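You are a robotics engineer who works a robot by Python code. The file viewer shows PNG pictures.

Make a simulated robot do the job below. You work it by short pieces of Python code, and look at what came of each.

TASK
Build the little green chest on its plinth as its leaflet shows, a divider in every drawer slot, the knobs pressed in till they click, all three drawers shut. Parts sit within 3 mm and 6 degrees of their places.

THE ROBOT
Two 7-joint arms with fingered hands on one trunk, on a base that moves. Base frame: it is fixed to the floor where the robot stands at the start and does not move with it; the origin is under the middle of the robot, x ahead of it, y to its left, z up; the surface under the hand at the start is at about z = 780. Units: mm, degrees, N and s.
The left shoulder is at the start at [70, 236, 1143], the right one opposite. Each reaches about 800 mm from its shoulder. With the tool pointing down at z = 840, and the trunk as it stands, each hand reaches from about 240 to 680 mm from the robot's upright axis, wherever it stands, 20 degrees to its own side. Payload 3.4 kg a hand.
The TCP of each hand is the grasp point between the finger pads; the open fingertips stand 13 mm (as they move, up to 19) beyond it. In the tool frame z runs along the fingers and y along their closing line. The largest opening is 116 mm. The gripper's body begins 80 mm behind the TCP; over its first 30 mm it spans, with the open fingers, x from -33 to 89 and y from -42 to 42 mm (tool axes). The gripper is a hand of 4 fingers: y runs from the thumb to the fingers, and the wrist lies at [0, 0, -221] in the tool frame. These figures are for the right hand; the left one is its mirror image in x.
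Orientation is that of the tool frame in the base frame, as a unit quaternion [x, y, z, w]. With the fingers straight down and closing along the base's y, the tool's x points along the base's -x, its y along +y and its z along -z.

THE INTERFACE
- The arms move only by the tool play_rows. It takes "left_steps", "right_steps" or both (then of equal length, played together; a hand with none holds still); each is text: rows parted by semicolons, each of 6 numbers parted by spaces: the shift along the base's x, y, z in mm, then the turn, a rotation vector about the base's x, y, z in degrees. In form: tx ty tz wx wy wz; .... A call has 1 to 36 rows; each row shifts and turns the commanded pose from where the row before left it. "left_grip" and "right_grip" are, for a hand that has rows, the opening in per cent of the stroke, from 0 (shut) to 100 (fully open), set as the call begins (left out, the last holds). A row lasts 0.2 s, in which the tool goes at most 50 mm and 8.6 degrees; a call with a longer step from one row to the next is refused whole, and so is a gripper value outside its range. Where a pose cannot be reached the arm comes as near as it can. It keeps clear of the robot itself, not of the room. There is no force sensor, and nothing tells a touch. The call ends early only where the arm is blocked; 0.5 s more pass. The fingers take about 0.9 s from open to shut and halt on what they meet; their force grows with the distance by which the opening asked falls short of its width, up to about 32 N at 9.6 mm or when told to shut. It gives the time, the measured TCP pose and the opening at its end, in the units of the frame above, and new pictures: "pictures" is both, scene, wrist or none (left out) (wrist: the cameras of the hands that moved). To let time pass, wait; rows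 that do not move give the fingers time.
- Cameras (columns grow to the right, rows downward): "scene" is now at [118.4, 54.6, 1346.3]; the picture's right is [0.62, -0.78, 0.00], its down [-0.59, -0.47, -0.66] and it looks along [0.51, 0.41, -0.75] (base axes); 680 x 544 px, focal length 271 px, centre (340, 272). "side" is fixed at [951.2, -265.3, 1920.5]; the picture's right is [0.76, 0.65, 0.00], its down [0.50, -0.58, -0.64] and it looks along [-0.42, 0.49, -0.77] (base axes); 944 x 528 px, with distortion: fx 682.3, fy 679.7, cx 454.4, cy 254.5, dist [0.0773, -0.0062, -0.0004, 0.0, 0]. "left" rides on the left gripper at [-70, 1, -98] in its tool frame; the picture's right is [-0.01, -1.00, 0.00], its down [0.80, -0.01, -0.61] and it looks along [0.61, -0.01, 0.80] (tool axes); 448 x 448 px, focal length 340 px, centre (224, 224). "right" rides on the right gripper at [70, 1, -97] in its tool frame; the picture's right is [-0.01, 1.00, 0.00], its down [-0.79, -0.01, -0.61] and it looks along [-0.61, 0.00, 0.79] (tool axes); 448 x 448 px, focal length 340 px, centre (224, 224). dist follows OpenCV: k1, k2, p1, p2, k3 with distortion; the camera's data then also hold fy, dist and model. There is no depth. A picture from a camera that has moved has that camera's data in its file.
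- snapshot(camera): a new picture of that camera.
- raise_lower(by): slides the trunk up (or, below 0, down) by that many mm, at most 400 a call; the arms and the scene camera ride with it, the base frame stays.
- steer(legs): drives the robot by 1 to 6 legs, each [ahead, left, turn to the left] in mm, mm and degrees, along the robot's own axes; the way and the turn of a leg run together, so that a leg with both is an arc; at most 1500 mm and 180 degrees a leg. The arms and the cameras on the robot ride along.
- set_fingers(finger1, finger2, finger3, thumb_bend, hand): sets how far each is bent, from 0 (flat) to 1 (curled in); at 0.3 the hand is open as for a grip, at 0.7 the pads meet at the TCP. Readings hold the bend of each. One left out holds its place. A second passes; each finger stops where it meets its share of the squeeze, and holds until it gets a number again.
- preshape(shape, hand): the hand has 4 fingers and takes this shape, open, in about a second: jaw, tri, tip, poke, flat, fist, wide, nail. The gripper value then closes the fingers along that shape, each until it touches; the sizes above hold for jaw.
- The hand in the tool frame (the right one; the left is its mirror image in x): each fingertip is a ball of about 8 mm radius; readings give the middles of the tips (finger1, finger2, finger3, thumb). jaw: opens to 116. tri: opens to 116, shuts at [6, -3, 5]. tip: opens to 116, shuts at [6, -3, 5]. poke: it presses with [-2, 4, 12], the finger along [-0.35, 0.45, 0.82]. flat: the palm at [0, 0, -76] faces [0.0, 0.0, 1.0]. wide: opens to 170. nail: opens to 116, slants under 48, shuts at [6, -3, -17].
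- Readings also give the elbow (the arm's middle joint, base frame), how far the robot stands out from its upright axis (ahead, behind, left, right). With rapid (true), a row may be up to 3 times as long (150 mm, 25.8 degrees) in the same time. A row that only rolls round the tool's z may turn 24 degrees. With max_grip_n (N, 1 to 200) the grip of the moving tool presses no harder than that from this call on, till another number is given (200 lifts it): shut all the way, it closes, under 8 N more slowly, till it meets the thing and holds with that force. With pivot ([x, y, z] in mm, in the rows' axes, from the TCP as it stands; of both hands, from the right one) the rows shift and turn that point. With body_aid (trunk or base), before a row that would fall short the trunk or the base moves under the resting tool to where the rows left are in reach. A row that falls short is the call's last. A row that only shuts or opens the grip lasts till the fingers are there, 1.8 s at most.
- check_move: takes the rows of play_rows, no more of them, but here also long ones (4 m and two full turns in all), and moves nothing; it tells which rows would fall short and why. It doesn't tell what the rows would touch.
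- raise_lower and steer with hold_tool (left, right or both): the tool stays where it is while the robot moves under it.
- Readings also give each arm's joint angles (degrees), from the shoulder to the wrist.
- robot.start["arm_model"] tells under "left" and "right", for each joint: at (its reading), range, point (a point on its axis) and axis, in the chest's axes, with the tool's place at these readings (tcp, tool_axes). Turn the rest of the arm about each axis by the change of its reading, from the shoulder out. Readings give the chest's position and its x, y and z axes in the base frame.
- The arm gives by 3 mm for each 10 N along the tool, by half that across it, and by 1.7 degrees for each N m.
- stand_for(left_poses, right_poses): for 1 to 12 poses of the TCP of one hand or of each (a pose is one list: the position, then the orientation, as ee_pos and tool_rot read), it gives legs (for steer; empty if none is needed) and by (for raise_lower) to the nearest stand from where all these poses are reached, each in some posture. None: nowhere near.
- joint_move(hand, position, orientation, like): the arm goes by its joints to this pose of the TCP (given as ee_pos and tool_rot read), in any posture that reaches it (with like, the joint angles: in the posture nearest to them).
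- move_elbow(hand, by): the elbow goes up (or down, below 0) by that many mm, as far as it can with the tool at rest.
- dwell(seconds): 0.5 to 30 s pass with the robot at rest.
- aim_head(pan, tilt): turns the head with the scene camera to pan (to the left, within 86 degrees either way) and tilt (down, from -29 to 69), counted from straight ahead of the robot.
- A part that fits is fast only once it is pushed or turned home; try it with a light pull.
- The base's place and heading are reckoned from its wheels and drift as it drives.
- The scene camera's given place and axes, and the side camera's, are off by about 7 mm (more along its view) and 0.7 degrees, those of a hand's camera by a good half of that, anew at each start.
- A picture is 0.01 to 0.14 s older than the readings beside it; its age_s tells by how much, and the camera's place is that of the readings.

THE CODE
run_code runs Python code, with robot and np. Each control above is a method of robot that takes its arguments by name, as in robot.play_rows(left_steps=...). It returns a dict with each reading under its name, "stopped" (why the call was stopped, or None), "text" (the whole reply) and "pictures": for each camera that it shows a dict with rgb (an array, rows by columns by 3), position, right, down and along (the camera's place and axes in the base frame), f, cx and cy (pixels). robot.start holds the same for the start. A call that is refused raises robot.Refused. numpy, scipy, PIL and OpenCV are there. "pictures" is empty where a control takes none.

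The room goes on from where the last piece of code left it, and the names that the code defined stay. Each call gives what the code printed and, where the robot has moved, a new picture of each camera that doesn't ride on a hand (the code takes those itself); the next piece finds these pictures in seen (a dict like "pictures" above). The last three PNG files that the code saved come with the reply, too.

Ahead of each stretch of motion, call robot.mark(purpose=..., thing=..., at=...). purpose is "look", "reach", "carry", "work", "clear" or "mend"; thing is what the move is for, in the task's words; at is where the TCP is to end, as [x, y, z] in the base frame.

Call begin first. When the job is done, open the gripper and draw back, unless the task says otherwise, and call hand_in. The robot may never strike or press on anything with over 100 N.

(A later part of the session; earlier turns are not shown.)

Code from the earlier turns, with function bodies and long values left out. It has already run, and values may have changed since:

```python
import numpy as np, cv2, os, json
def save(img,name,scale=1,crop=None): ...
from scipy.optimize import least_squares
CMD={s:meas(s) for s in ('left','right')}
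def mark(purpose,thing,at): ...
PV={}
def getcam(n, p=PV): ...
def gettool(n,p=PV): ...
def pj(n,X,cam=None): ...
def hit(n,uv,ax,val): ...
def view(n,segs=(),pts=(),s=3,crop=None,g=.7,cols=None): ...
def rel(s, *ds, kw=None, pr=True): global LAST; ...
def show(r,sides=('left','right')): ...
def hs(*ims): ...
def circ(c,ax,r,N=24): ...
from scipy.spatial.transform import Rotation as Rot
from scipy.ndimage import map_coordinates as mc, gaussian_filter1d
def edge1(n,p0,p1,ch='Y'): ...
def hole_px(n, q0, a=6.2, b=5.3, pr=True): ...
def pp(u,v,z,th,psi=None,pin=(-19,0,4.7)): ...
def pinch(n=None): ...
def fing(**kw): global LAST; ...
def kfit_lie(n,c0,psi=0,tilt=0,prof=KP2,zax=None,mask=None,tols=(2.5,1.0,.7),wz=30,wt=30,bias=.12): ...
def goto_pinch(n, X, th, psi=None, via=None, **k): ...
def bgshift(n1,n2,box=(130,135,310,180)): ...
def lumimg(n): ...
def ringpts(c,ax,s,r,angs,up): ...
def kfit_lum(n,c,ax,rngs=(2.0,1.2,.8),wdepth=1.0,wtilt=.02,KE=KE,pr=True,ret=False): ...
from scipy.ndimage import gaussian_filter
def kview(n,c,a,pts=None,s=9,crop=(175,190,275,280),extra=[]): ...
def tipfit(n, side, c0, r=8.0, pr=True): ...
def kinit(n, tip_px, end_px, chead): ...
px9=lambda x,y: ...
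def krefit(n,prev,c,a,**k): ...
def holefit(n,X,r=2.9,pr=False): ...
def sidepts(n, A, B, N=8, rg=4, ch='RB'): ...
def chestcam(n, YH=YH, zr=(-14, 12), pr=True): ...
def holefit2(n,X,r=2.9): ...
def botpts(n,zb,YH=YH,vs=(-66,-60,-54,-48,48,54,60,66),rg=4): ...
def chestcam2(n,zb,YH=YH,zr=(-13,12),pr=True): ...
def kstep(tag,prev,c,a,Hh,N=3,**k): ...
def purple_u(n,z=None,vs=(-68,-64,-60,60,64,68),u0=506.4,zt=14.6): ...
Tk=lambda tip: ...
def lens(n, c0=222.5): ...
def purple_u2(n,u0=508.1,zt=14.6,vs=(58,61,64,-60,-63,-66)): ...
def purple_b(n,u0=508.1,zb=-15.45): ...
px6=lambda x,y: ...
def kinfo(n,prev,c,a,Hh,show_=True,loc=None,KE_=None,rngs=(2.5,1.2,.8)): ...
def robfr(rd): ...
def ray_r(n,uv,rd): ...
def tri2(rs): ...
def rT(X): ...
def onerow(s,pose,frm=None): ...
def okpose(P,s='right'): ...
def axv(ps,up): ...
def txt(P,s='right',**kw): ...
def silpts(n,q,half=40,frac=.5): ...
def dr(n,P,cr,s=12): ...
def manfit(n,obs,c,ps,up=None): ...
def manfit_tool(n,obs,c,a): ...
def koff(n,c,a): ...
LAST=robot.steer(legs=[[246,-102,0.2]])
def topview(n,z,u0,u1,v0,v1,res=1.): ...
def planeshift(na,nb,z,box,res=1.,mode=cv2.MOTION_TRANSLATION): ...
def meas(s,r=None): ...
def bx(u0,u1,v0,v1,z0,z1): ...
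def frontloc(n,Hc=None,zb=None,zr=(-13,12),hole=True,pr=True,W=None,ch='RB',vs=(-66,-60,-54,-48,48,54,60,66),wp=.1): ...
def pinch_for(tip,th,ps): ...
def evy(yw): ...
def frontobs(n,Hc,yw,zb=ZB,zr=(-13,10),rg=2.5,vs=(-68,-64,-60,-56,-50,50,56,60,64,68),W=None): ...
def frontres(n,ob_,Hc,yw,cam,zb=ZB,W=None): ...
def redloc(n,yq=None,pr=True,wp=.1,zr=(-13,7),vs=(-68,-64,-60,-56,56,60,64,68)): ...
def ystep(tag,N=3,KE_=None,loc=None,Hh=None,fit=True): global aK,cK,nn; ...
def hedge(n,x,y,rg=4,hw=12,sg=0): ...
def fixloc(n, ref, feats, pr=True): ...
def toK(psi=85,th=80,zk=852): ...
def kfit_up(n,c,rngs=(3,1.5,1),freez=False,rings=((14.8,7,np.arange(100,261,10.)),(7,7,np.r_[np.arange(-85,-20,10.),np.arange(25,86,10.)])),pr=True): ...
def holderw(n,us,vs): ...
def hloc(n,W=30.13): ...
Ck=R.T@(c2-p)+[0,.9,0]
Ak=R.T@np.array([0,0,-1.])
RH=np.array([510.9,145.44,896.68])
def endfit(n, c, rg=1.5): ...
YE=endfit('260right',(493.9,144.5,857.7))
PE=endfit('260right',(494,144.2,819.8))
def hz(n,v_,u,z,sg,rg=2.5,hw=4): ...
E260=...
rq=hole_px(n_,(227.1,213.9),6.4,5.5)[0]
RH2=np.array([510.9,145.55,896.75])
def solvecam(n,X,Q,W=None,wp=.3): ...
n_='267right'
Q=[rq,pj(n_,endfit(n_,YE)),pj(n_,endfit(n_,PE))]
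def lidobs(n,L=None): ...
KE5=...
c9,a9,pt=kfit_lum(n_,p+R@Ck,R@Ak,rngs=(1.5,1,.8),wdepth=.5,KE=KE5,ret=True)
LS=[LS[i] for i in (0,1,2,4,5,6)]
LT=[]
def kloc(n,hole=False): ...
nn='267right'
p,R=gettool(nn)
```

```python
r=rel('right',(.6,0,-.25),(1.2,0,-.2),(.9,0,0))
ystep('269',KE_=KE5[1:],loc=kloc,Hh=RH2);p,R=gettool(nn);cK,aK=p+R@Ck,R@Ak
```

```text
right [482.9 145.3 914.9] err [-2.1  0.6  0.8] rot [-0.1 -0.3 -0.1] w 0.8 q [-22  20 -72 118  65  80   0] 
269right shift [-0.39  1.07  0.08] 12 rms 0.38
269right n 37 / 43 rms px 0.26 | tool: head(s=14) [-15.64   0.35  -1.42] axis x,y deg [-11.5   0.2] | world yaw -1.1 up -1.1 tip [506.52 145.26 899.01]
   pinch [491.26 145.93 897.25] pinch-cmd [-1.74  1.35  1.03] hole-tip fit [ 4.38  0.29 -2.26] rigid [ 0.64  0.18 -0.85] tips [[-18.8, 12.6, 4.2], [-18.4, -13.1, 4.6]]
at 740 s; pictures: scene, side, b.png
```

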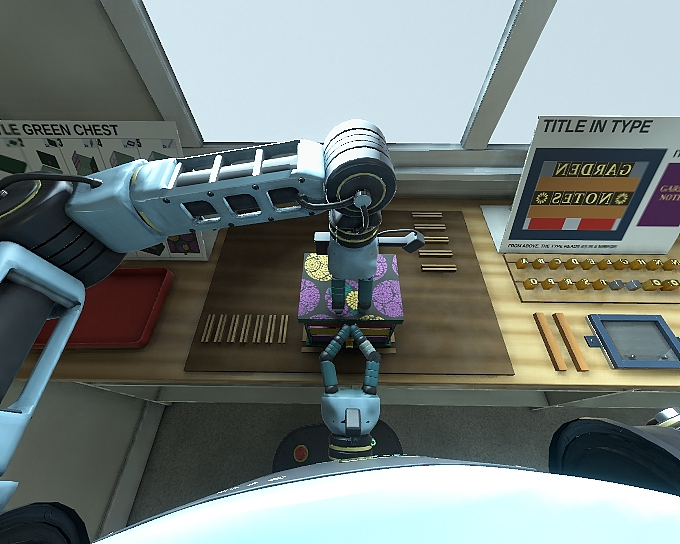

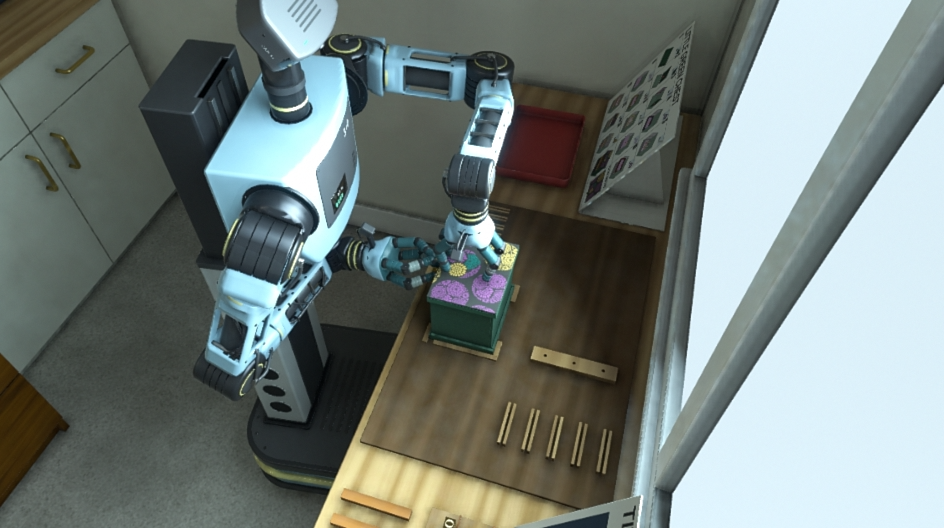

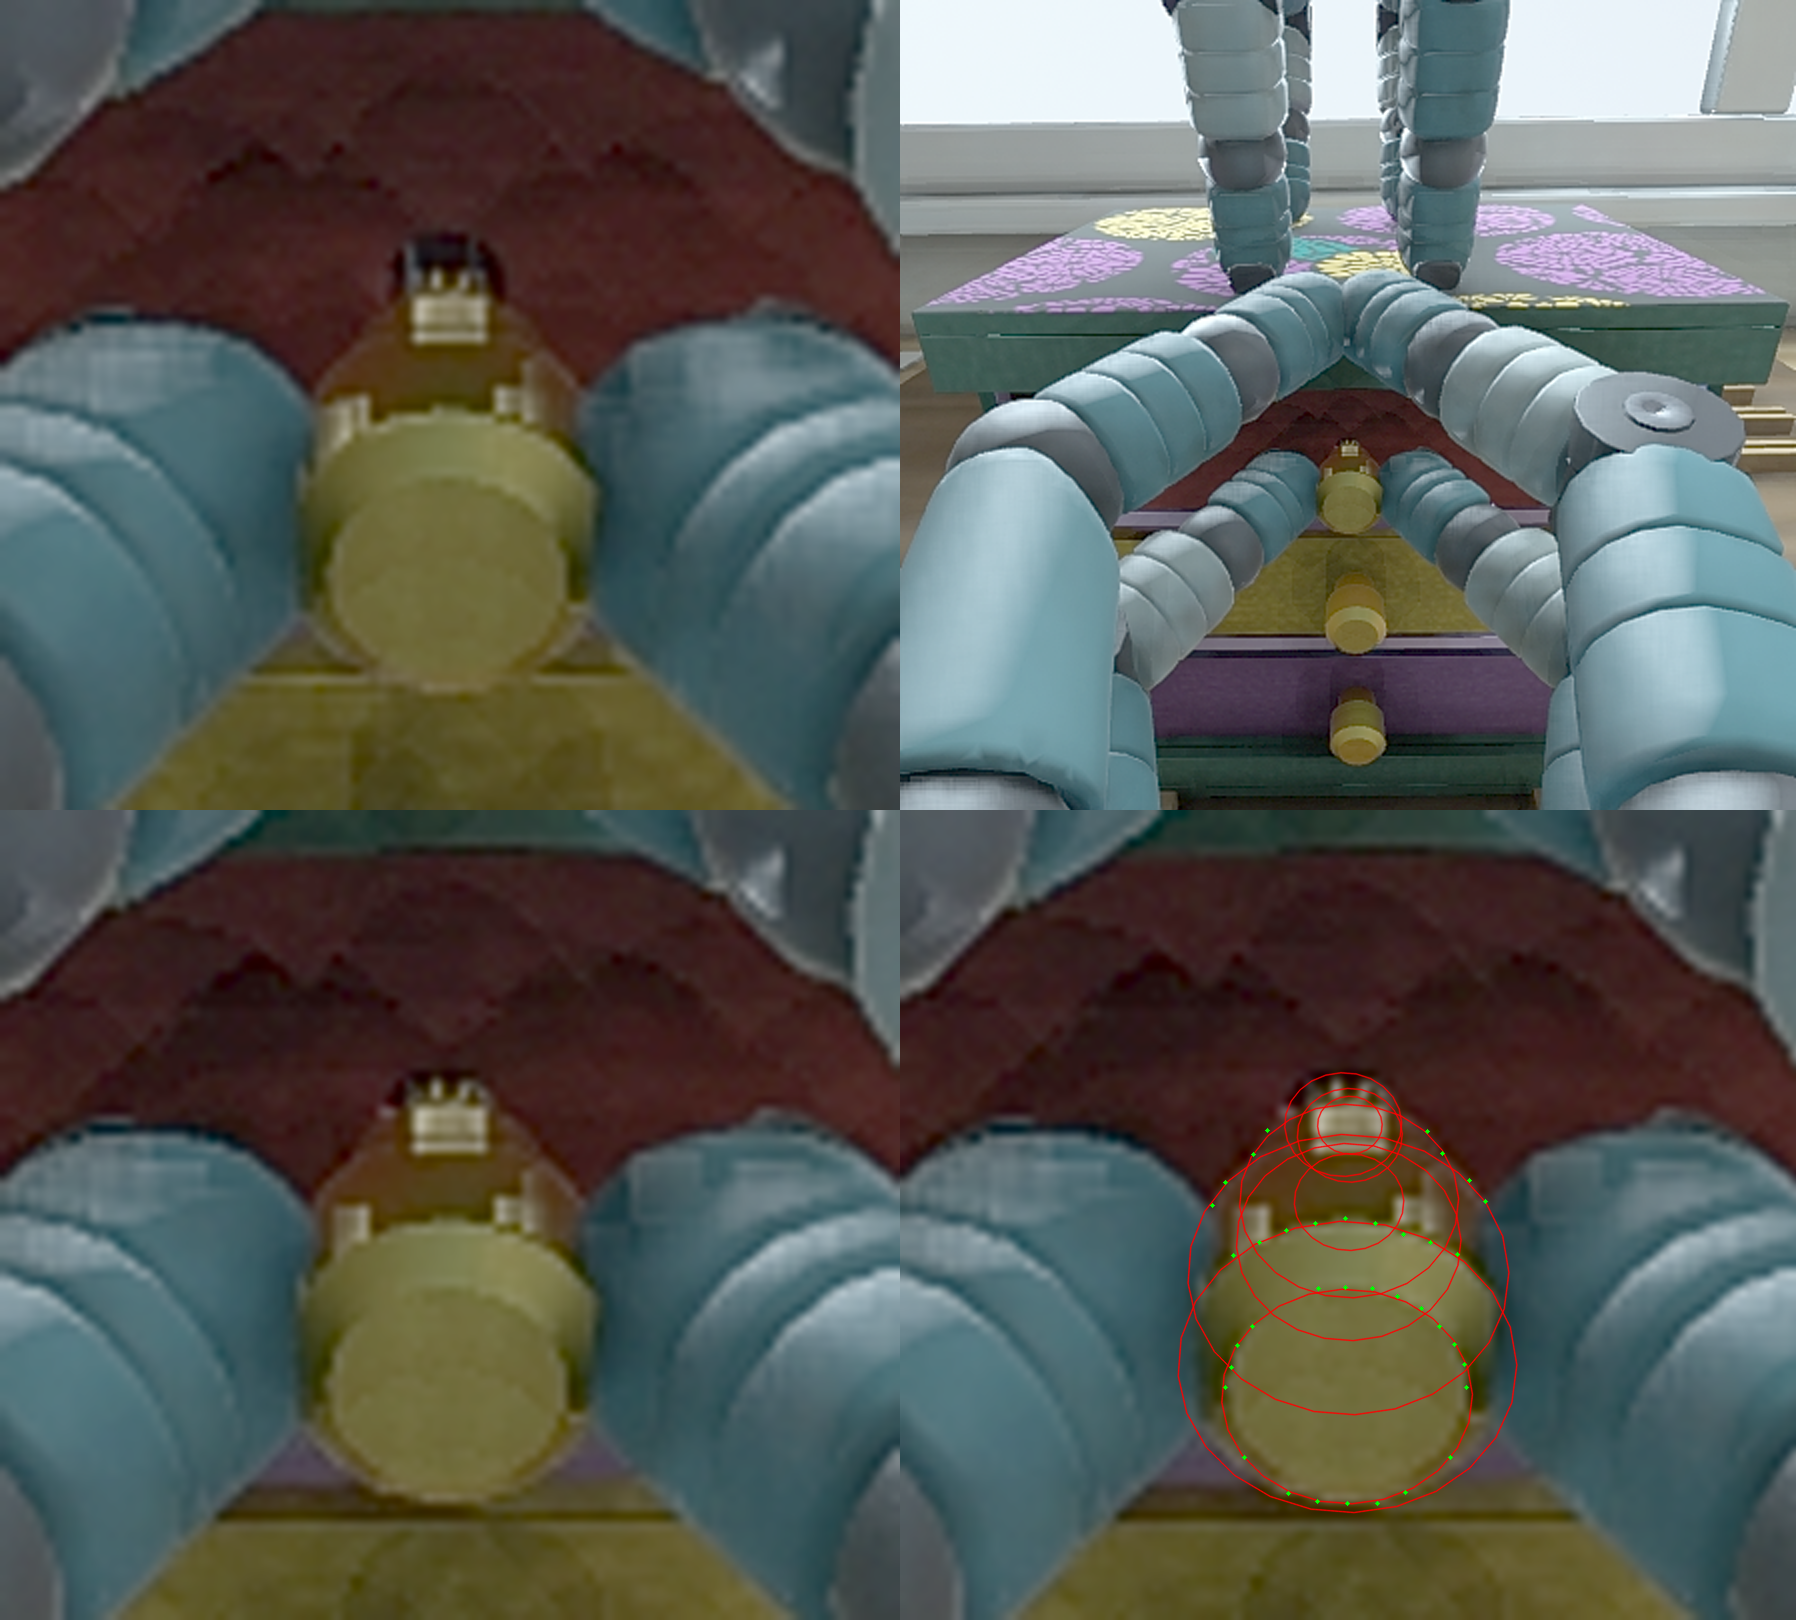

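```python
r=rel('right',(0,.05,-.5),(.1,.05,-.5))
ystep('270',KE_=KE5[1:],loc=kloc,Hh=RH2);p,R=gettool(nn);cK,aK=p+R@Ck,R@Ak
```

```text
right [484.1 144.7 913.6] err [-1.  -0.   0.5] rot [-0.1 -0.3 -0.1] w 0.8 q [-22  20 -72 118  65  80   0] 
270right shift [-0.26  0.75  0.56] 12 rms 0.64
270right n 35 / 43 rms px 0.25 | tool: head(s=14) [-15.85   0.15  -1.26] axis x,y deg [-11.7  -0.4] | world yaw -0.4 up -1.3 tip [507.25 145.56 897.92]
   pinch [491.79 145.77 896.39] pinch-cmd [-1.31  1.1   1.17] hole-tip fit [ 3.65 -0.01 -1.17] rigid [0.11 0.33 0.  ] tips [[-18.8, 12.6, 4.2], [-18.4, -13.1, 4.6]]
at 741 s; pictures: scene, side, b.png
```

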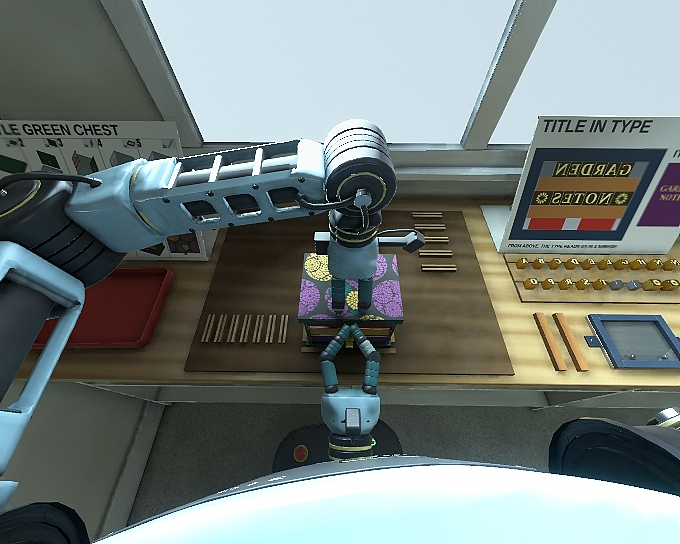

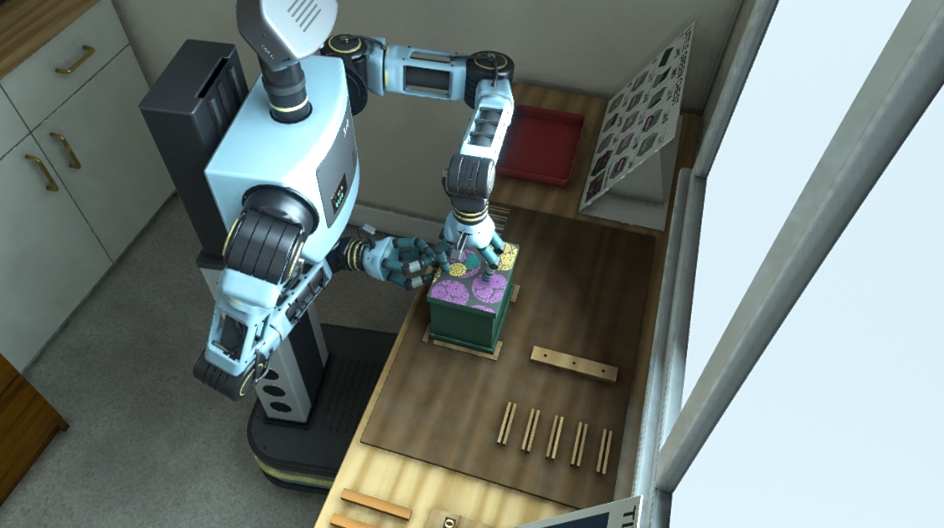

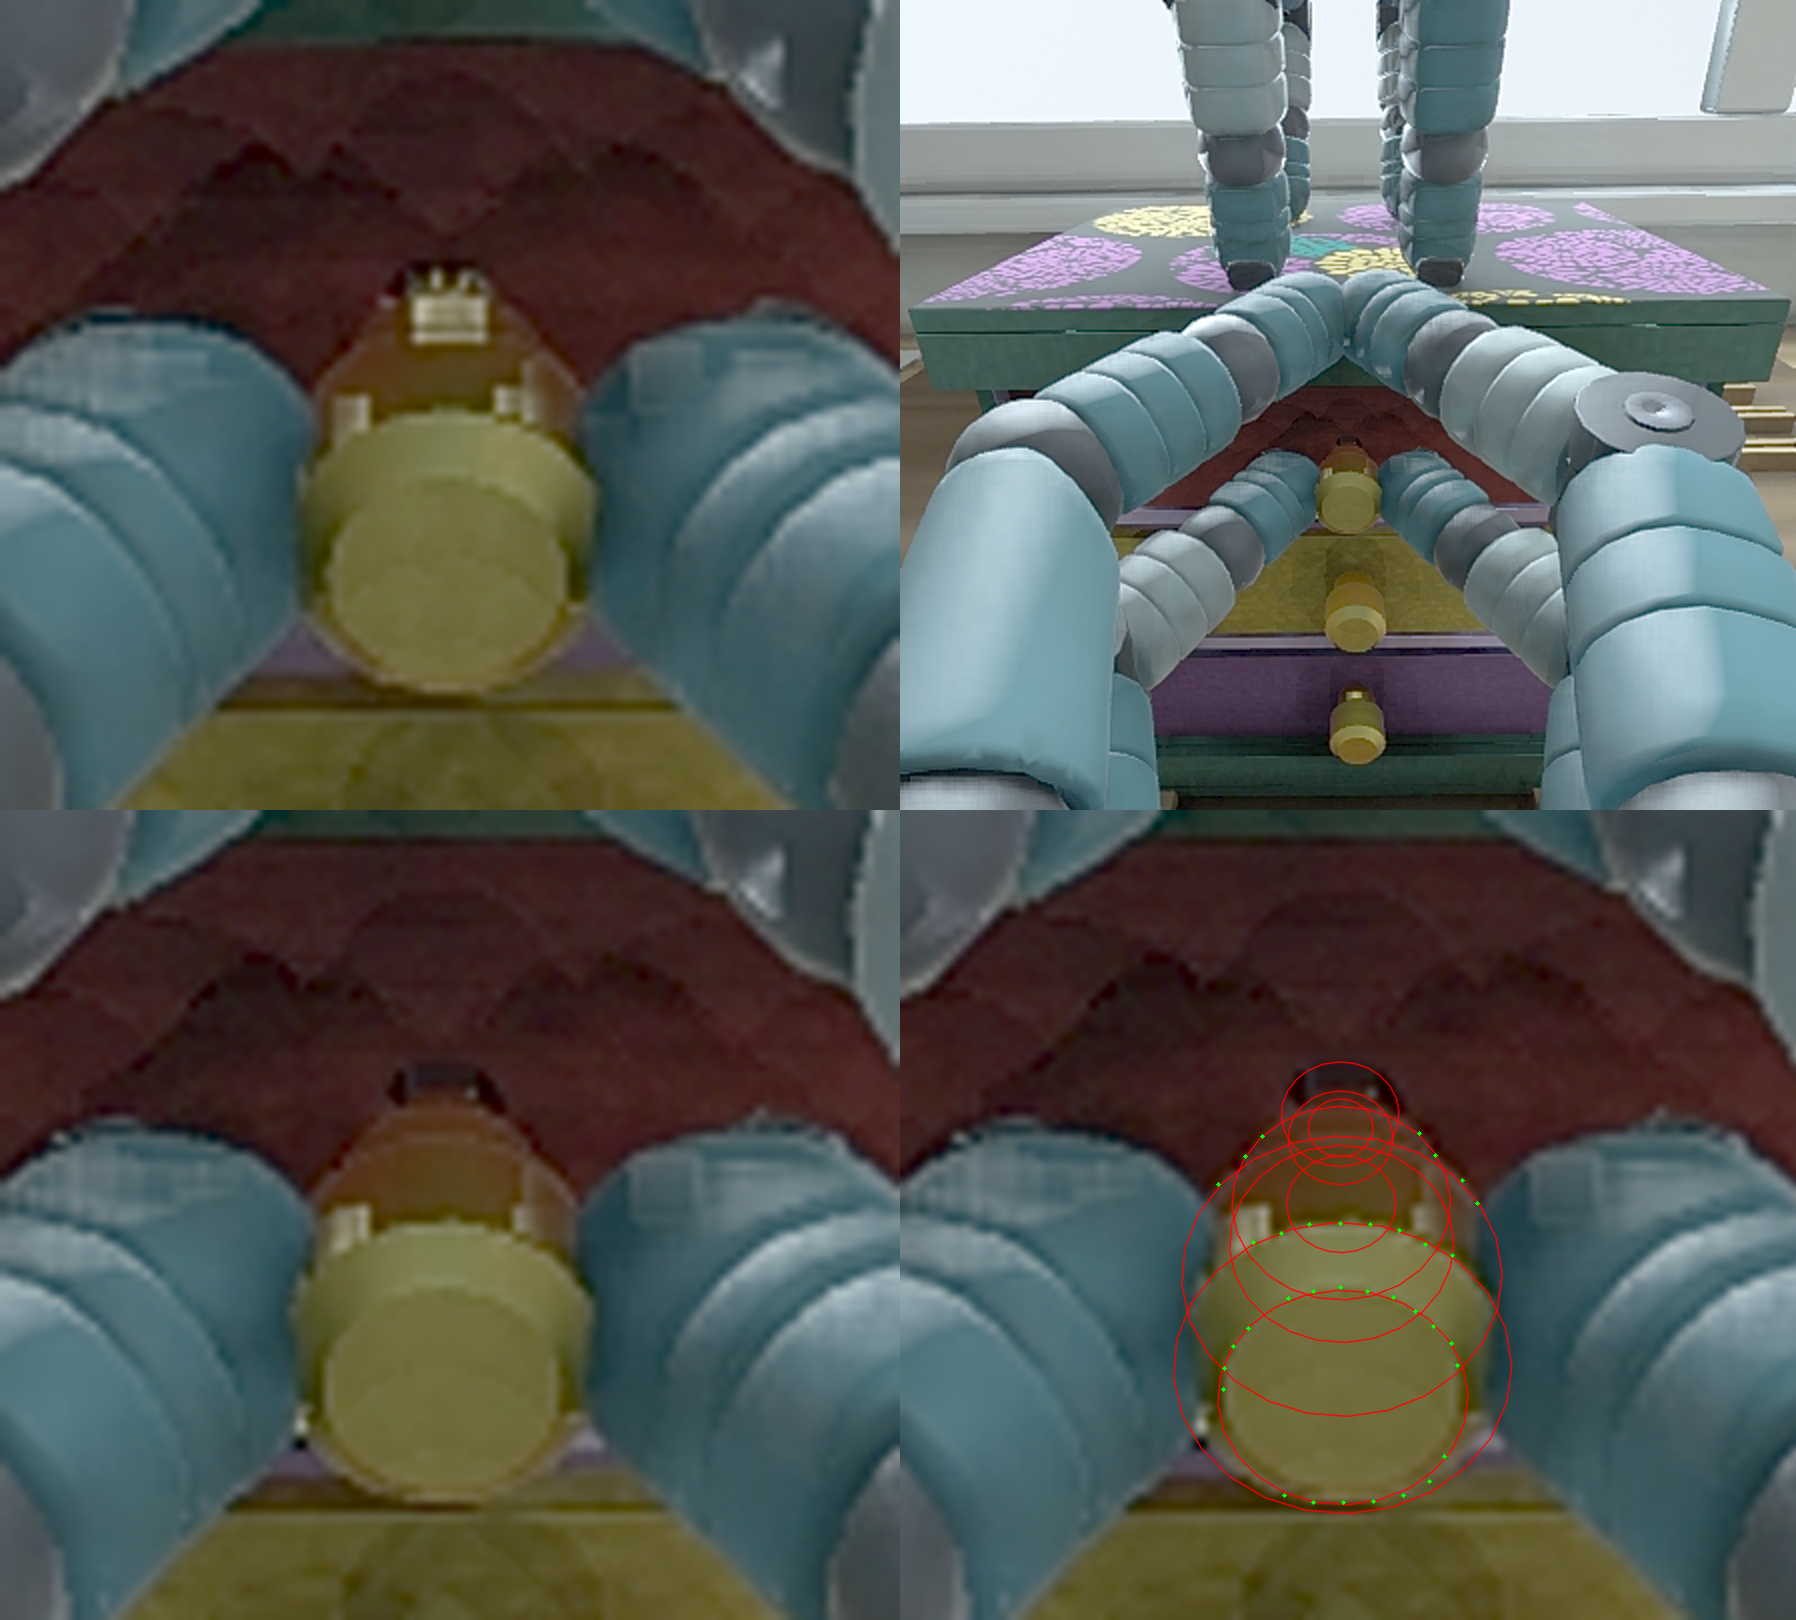

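```python
r=rel('right',(.6,.05,-.15),(.9,.05,-.2))
ystep('271',KE_=KE5[1:],loc=kloc,Hh=RH2);p,R=gettool(nn);cK,aK=p+R@Ck,R@Ak
```

```text
right [485.2 145.5 914.1] err [-1.5  0.6  1.3] rot [-0.1 -0.2 -0.5] w 1.1 q [-22  20 -72 118  65  80   0] 
271right shift [0.34 1.25 0.1 ] 11 rms 0.41
271right n 38 / 43 rms px 0.15 | tool: head(s=14) [-19.23   0.06   2.63] axis x,y deg [-8.3  0.2] | world yaw -1.1 up 2.0 tip [513.17 145.68 896.15]
   pinch [493.28 146.13 895.97] pinch-cmd [-1.32  1.35  1.09] hole-tip fit [-2.27 -0.13  0.6 ] rigid [-1.38 -0.01  0.46] tips [[-18.3, 11.6, 4.2], [-18.6, -12.2, 3.8]]
at 743 s; pictures: scene, side, b.png
```

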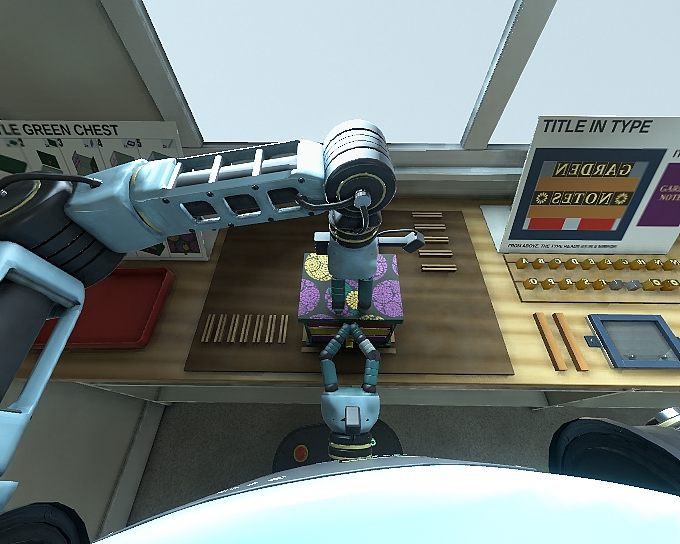

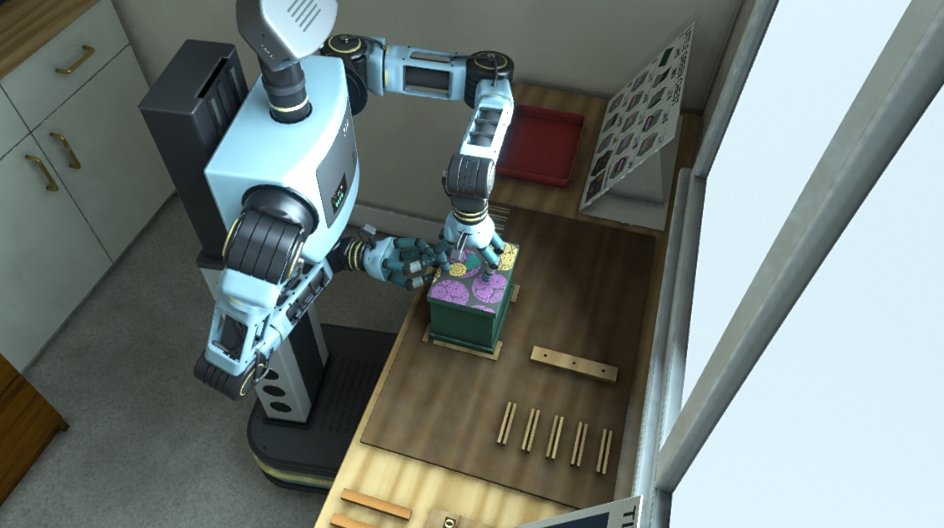

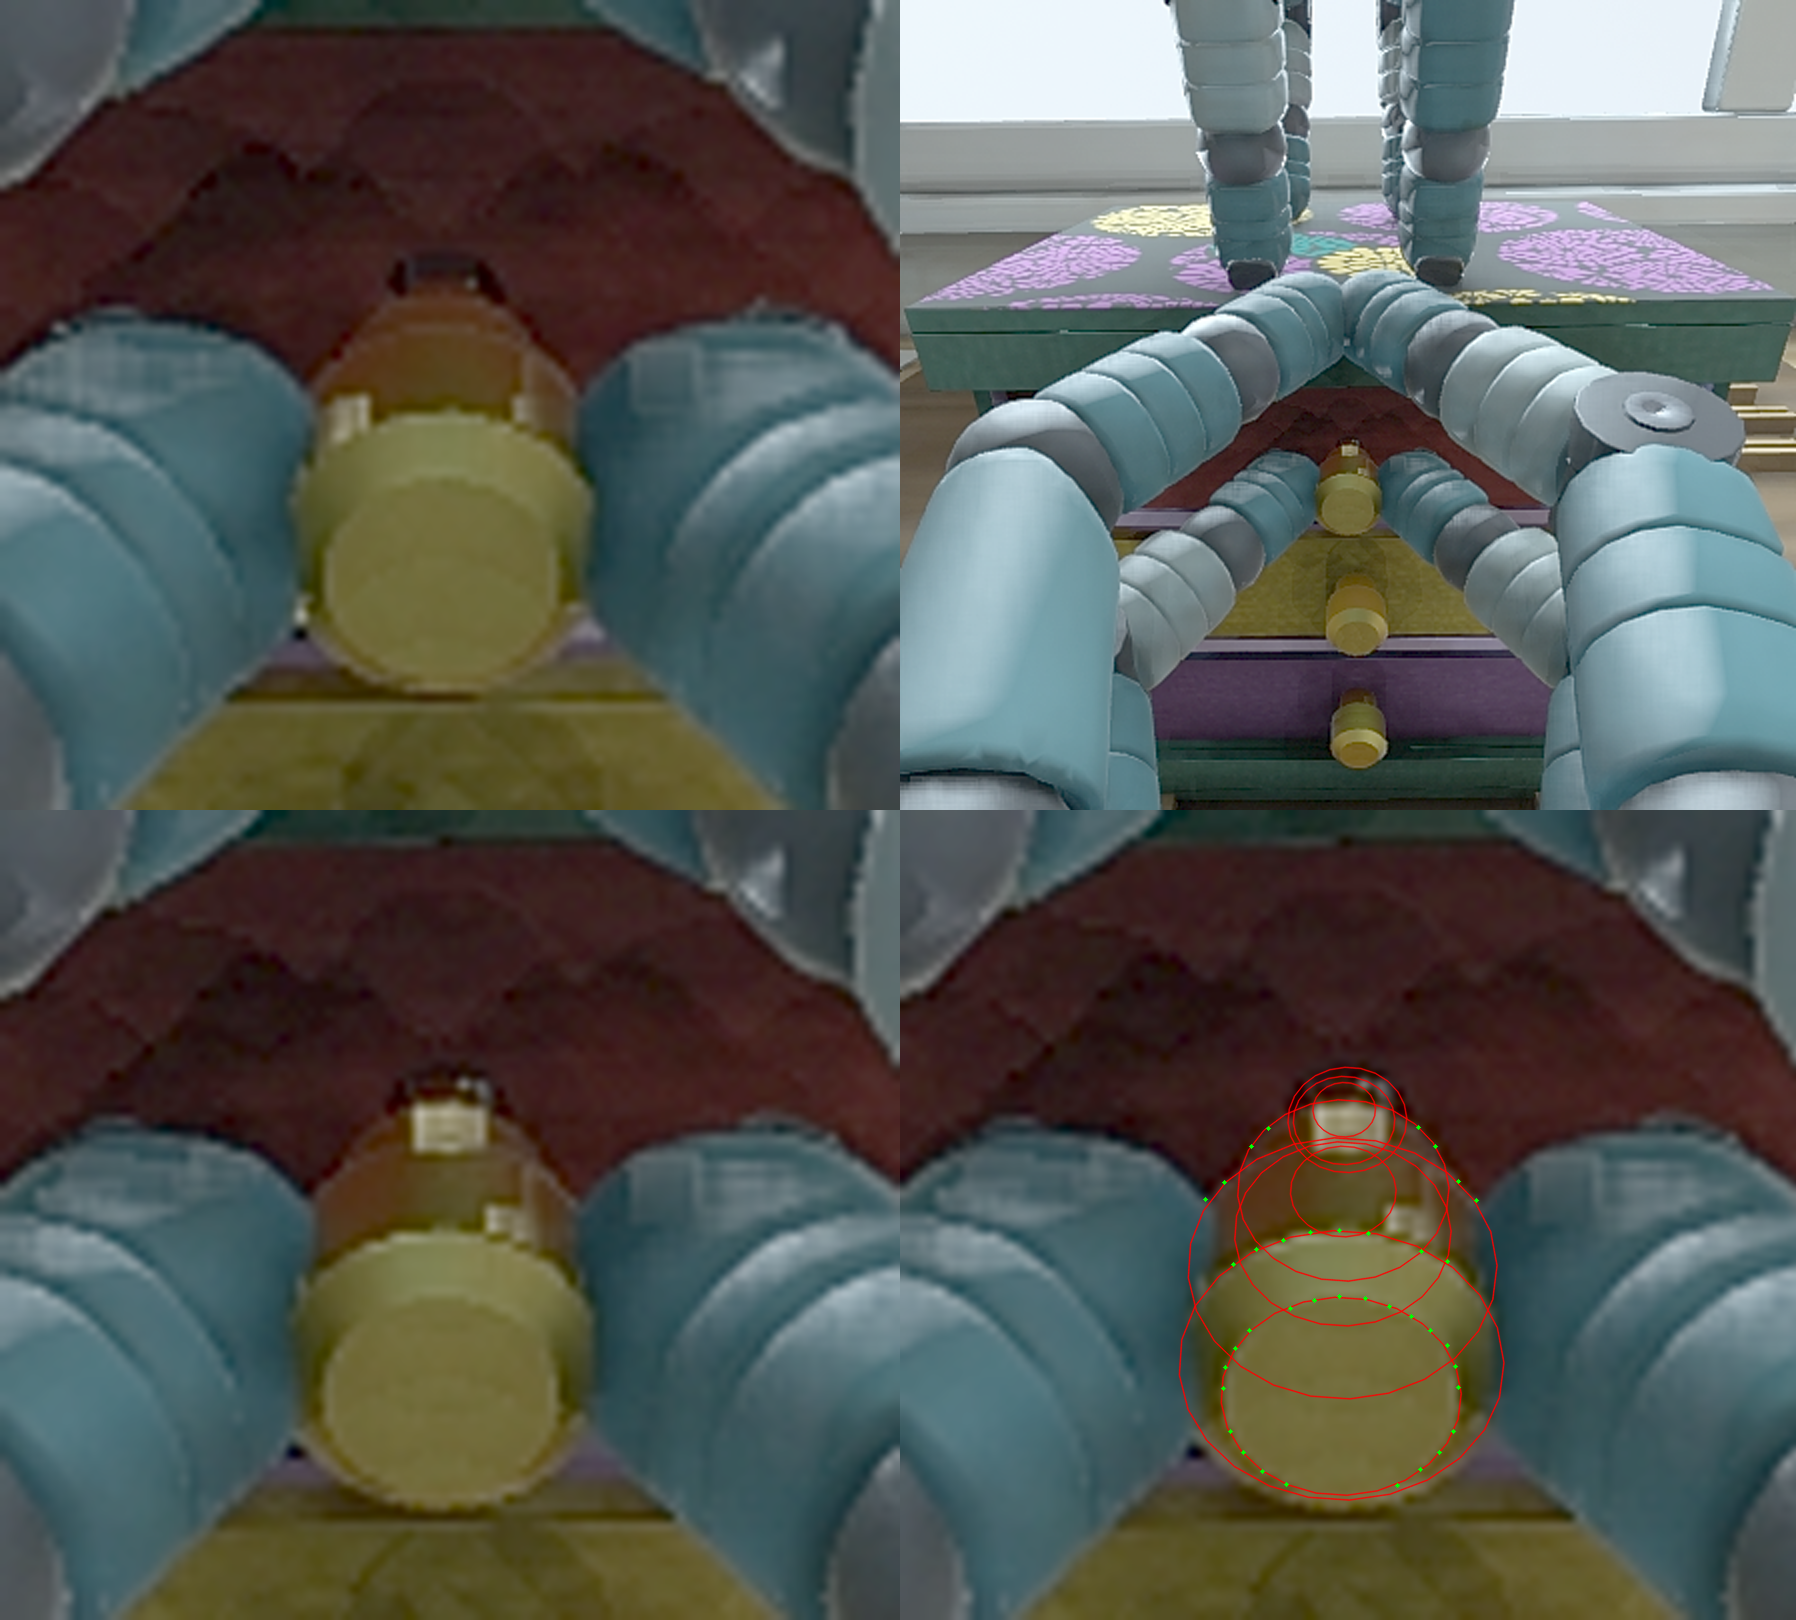

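```python
mark('work','press the knob into the red drawer',CMD['right'][0]+[14,0,0])
r=rel('right',(0,0,0),(.5,-.1,.05),(1,-.1,.05),(1,-.1,.05),(1,0,0),kw=dict(right_grip=0,max_grip_n=14))
p,R=gettool(nn);cK,aK=p+R@(Ck+[.4,-.1,-.1]),R@(Rot.from_euler('y',1.8,degrees=True).apply(Ak))
ystep('272',KE_=KE5[1:],loc=kloc,Hh=RH2)
```

```text
right [488.3 144.9 913.7] err [-1.8  0.4  0.8] rot [-0.1 -0.1 -0.3] w 1.1 q [-22  20 -72 118  66  79   0] 
272right shift [-0.46  0.52  0.27] 8 rms 0.62
272right n 34 / 43 rms px 0.21 | tool: head(s=14) [-19.12  -0.03   1.68] axis x,y deg [-8.4  0.6] | world yaw -1.3 up 2.0 tip [514.74 145.54 896.2 ]
   pinch [495.81 145.98 896.12] pinch-cmd [-2.29  1.5   1.09] hole-tip fit [-3.84  0.01  0.55] rigid [-3.9   0.11  0.31] tips [[-19.0, 11.0, 3.9], [-18.6, -12.2, 3.8]]
at 744 s; pictures: scene, side, b.png
```

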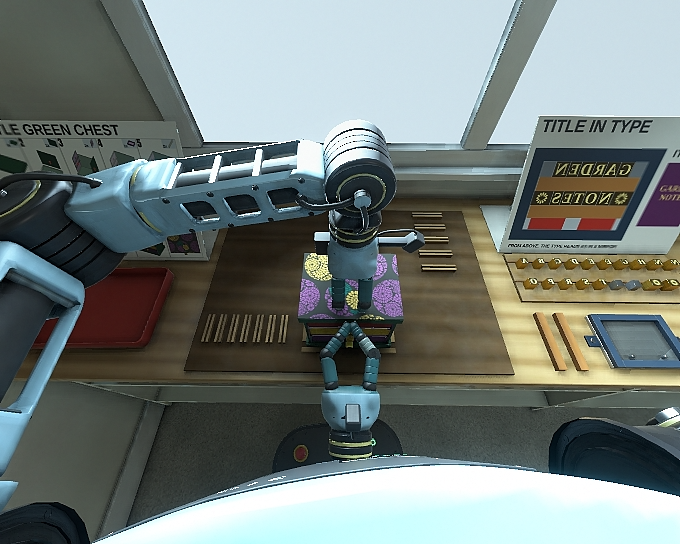

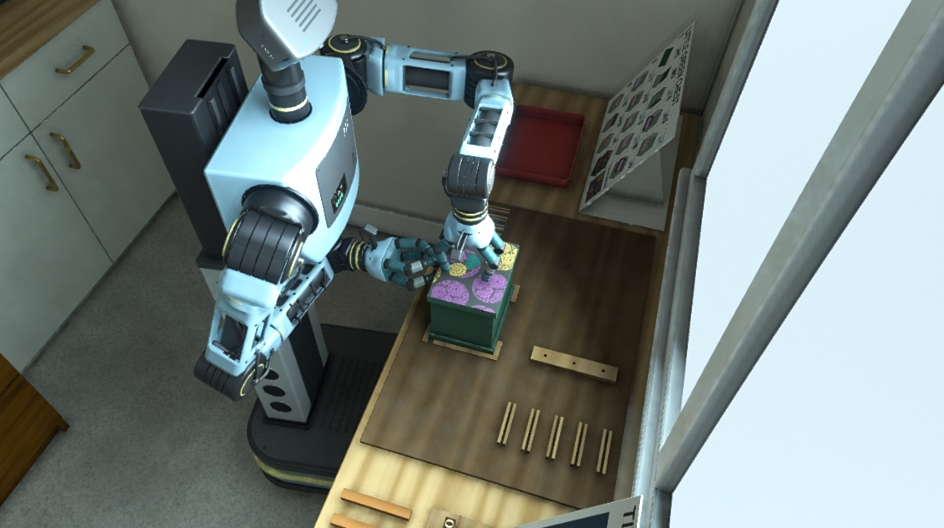

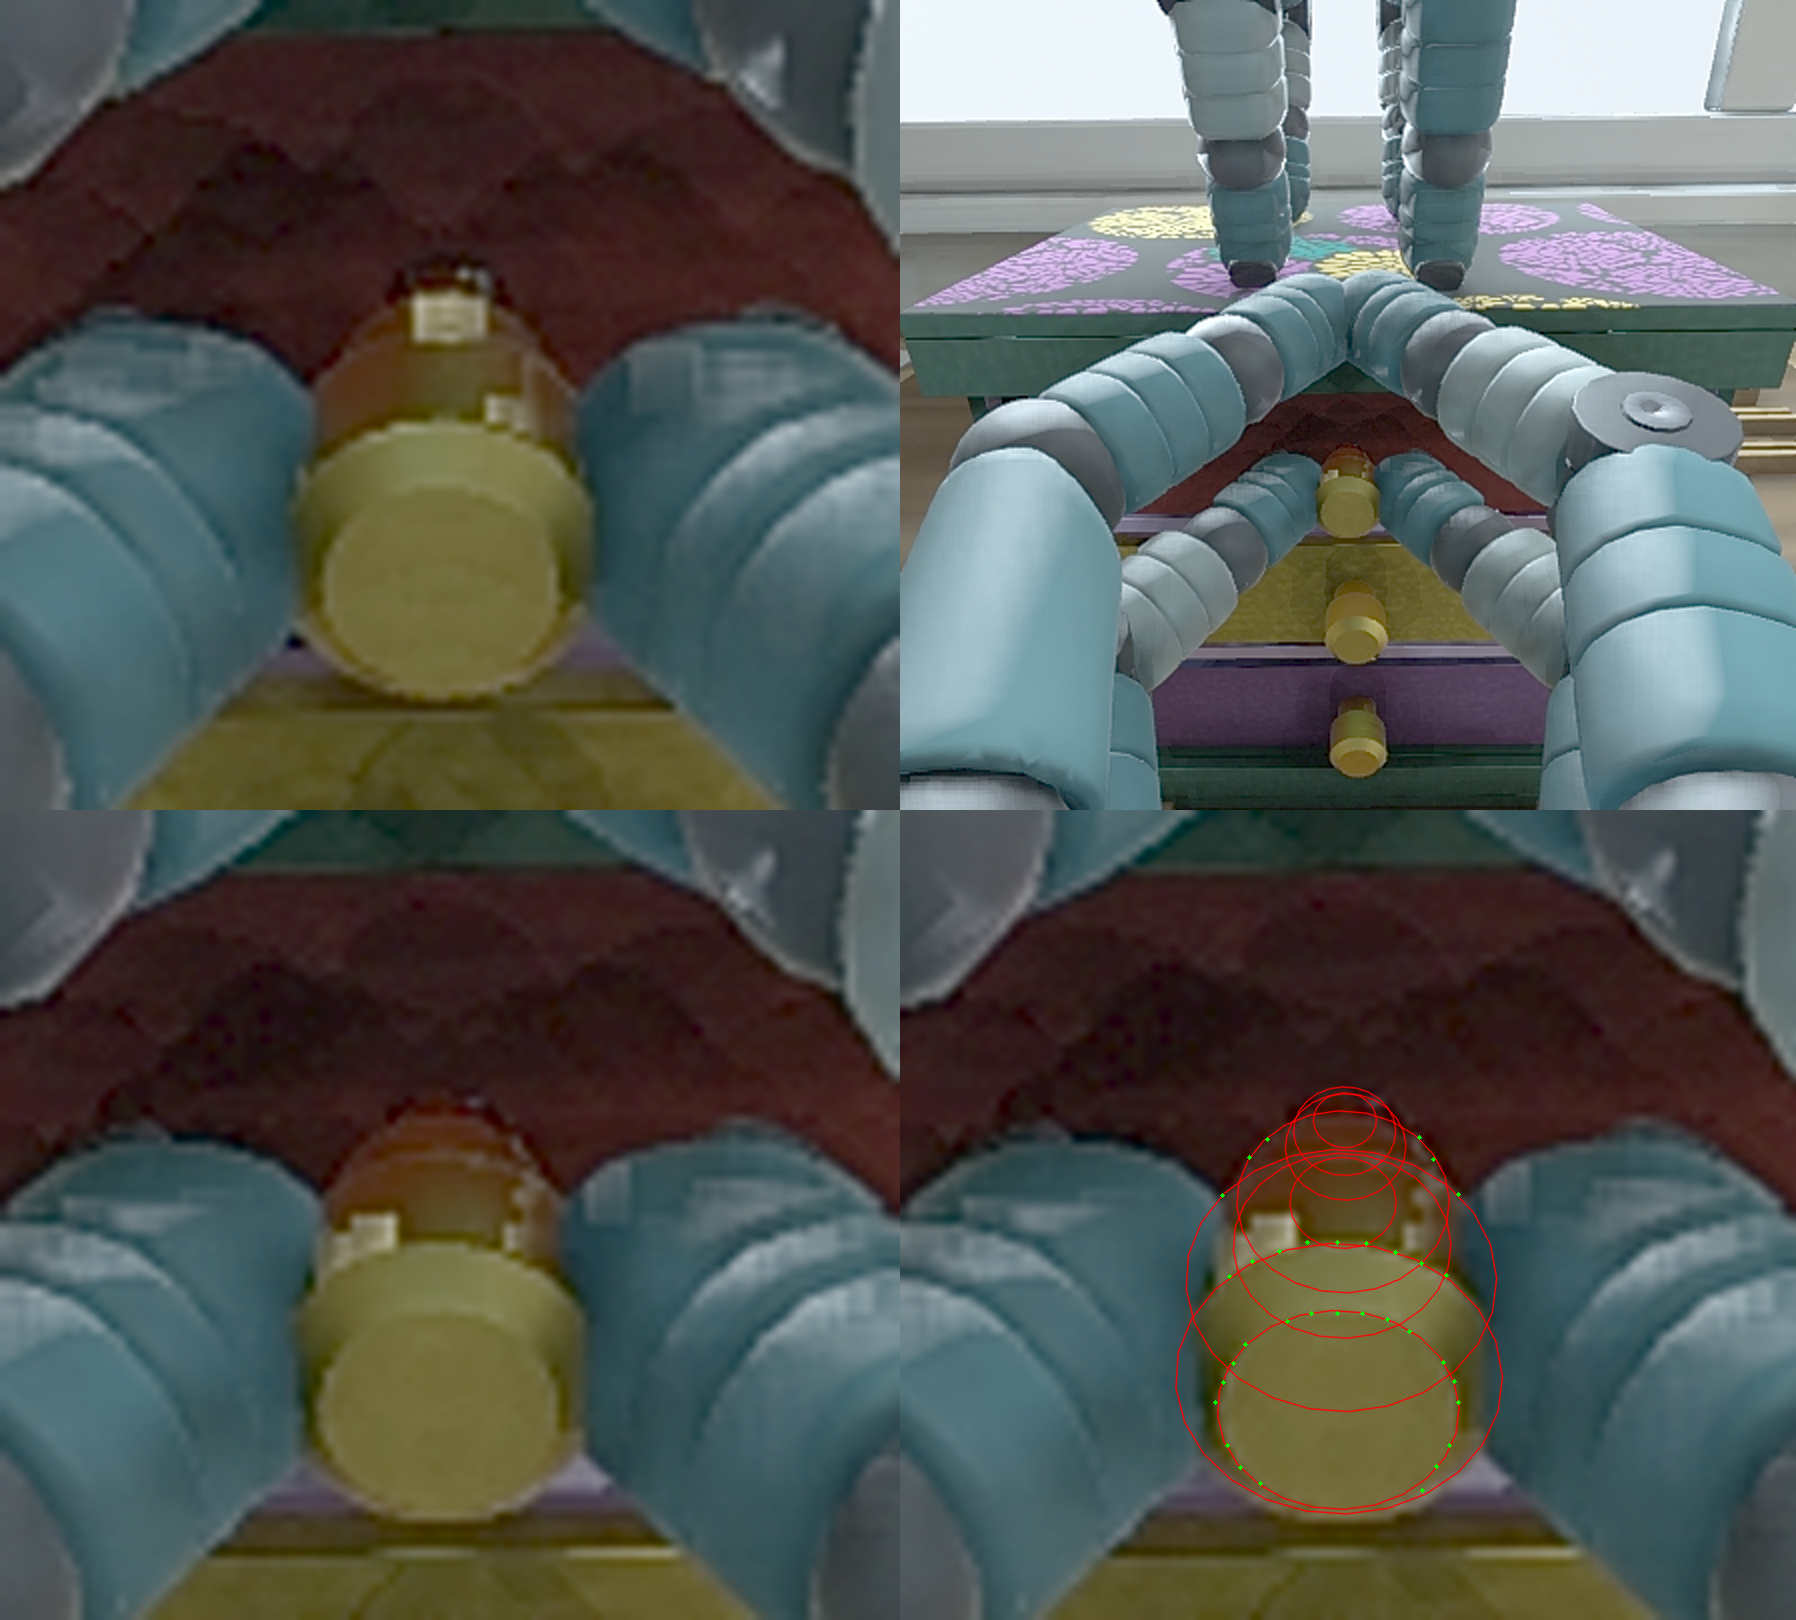

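```python
r=rel('right',(0,0,0),(.6,-.1,.1),(1.3,-.1,.1),(1.6,-.1,0),(1.5,0,0),kw=dict(right_grip=0,max_grip_n=32))
ystep('273',KE_=KE5[1:],loc=kloc,Hh=RH2);show(LAST)
```

```text
right [492.  144.9 912.9] err [-3.1  0.6 -0.2] rot [-0.1 -0.1 -0.3] w 1.9 q [-21  20 -71 118  66  79   0] 
273right shift [-0.47  1.14  0.21] 6 rms 0.16
273right n 35 / 43 rms px 0.18 | tool: head(s=14) [-19.48  -0.03   1.13] axis x,y deg [-6.1  0.8] | world yaw -1.6 up 4.1 tip [517.17 145.43 896.01]
   pinch [498.77 145.97 895.54] pinch-cmd [-4.33  1.8   0.31] hole-tip fit [-6.27  0.12  0.74] rigid [-6.87  0.11  0.95] tips [[-19.7, 11.2, 2.6], [-19.7, -10.9, 4.4]]
left [558.9 144.5 942.3] err [-2.1 -0.5  6.8] rot [0.  0.  0.2] w 59.1 q [ 86   8 -83 102 -92  97 -95] 
right [492.  144.9 912.9] err [-3.1  0.6 -0.2] rot [-0.1 -0.1 -0.3] w 1.9 q [-21  20 -71 118  66  79   0]
at 746 s; pictures: scene, side, b.png
```

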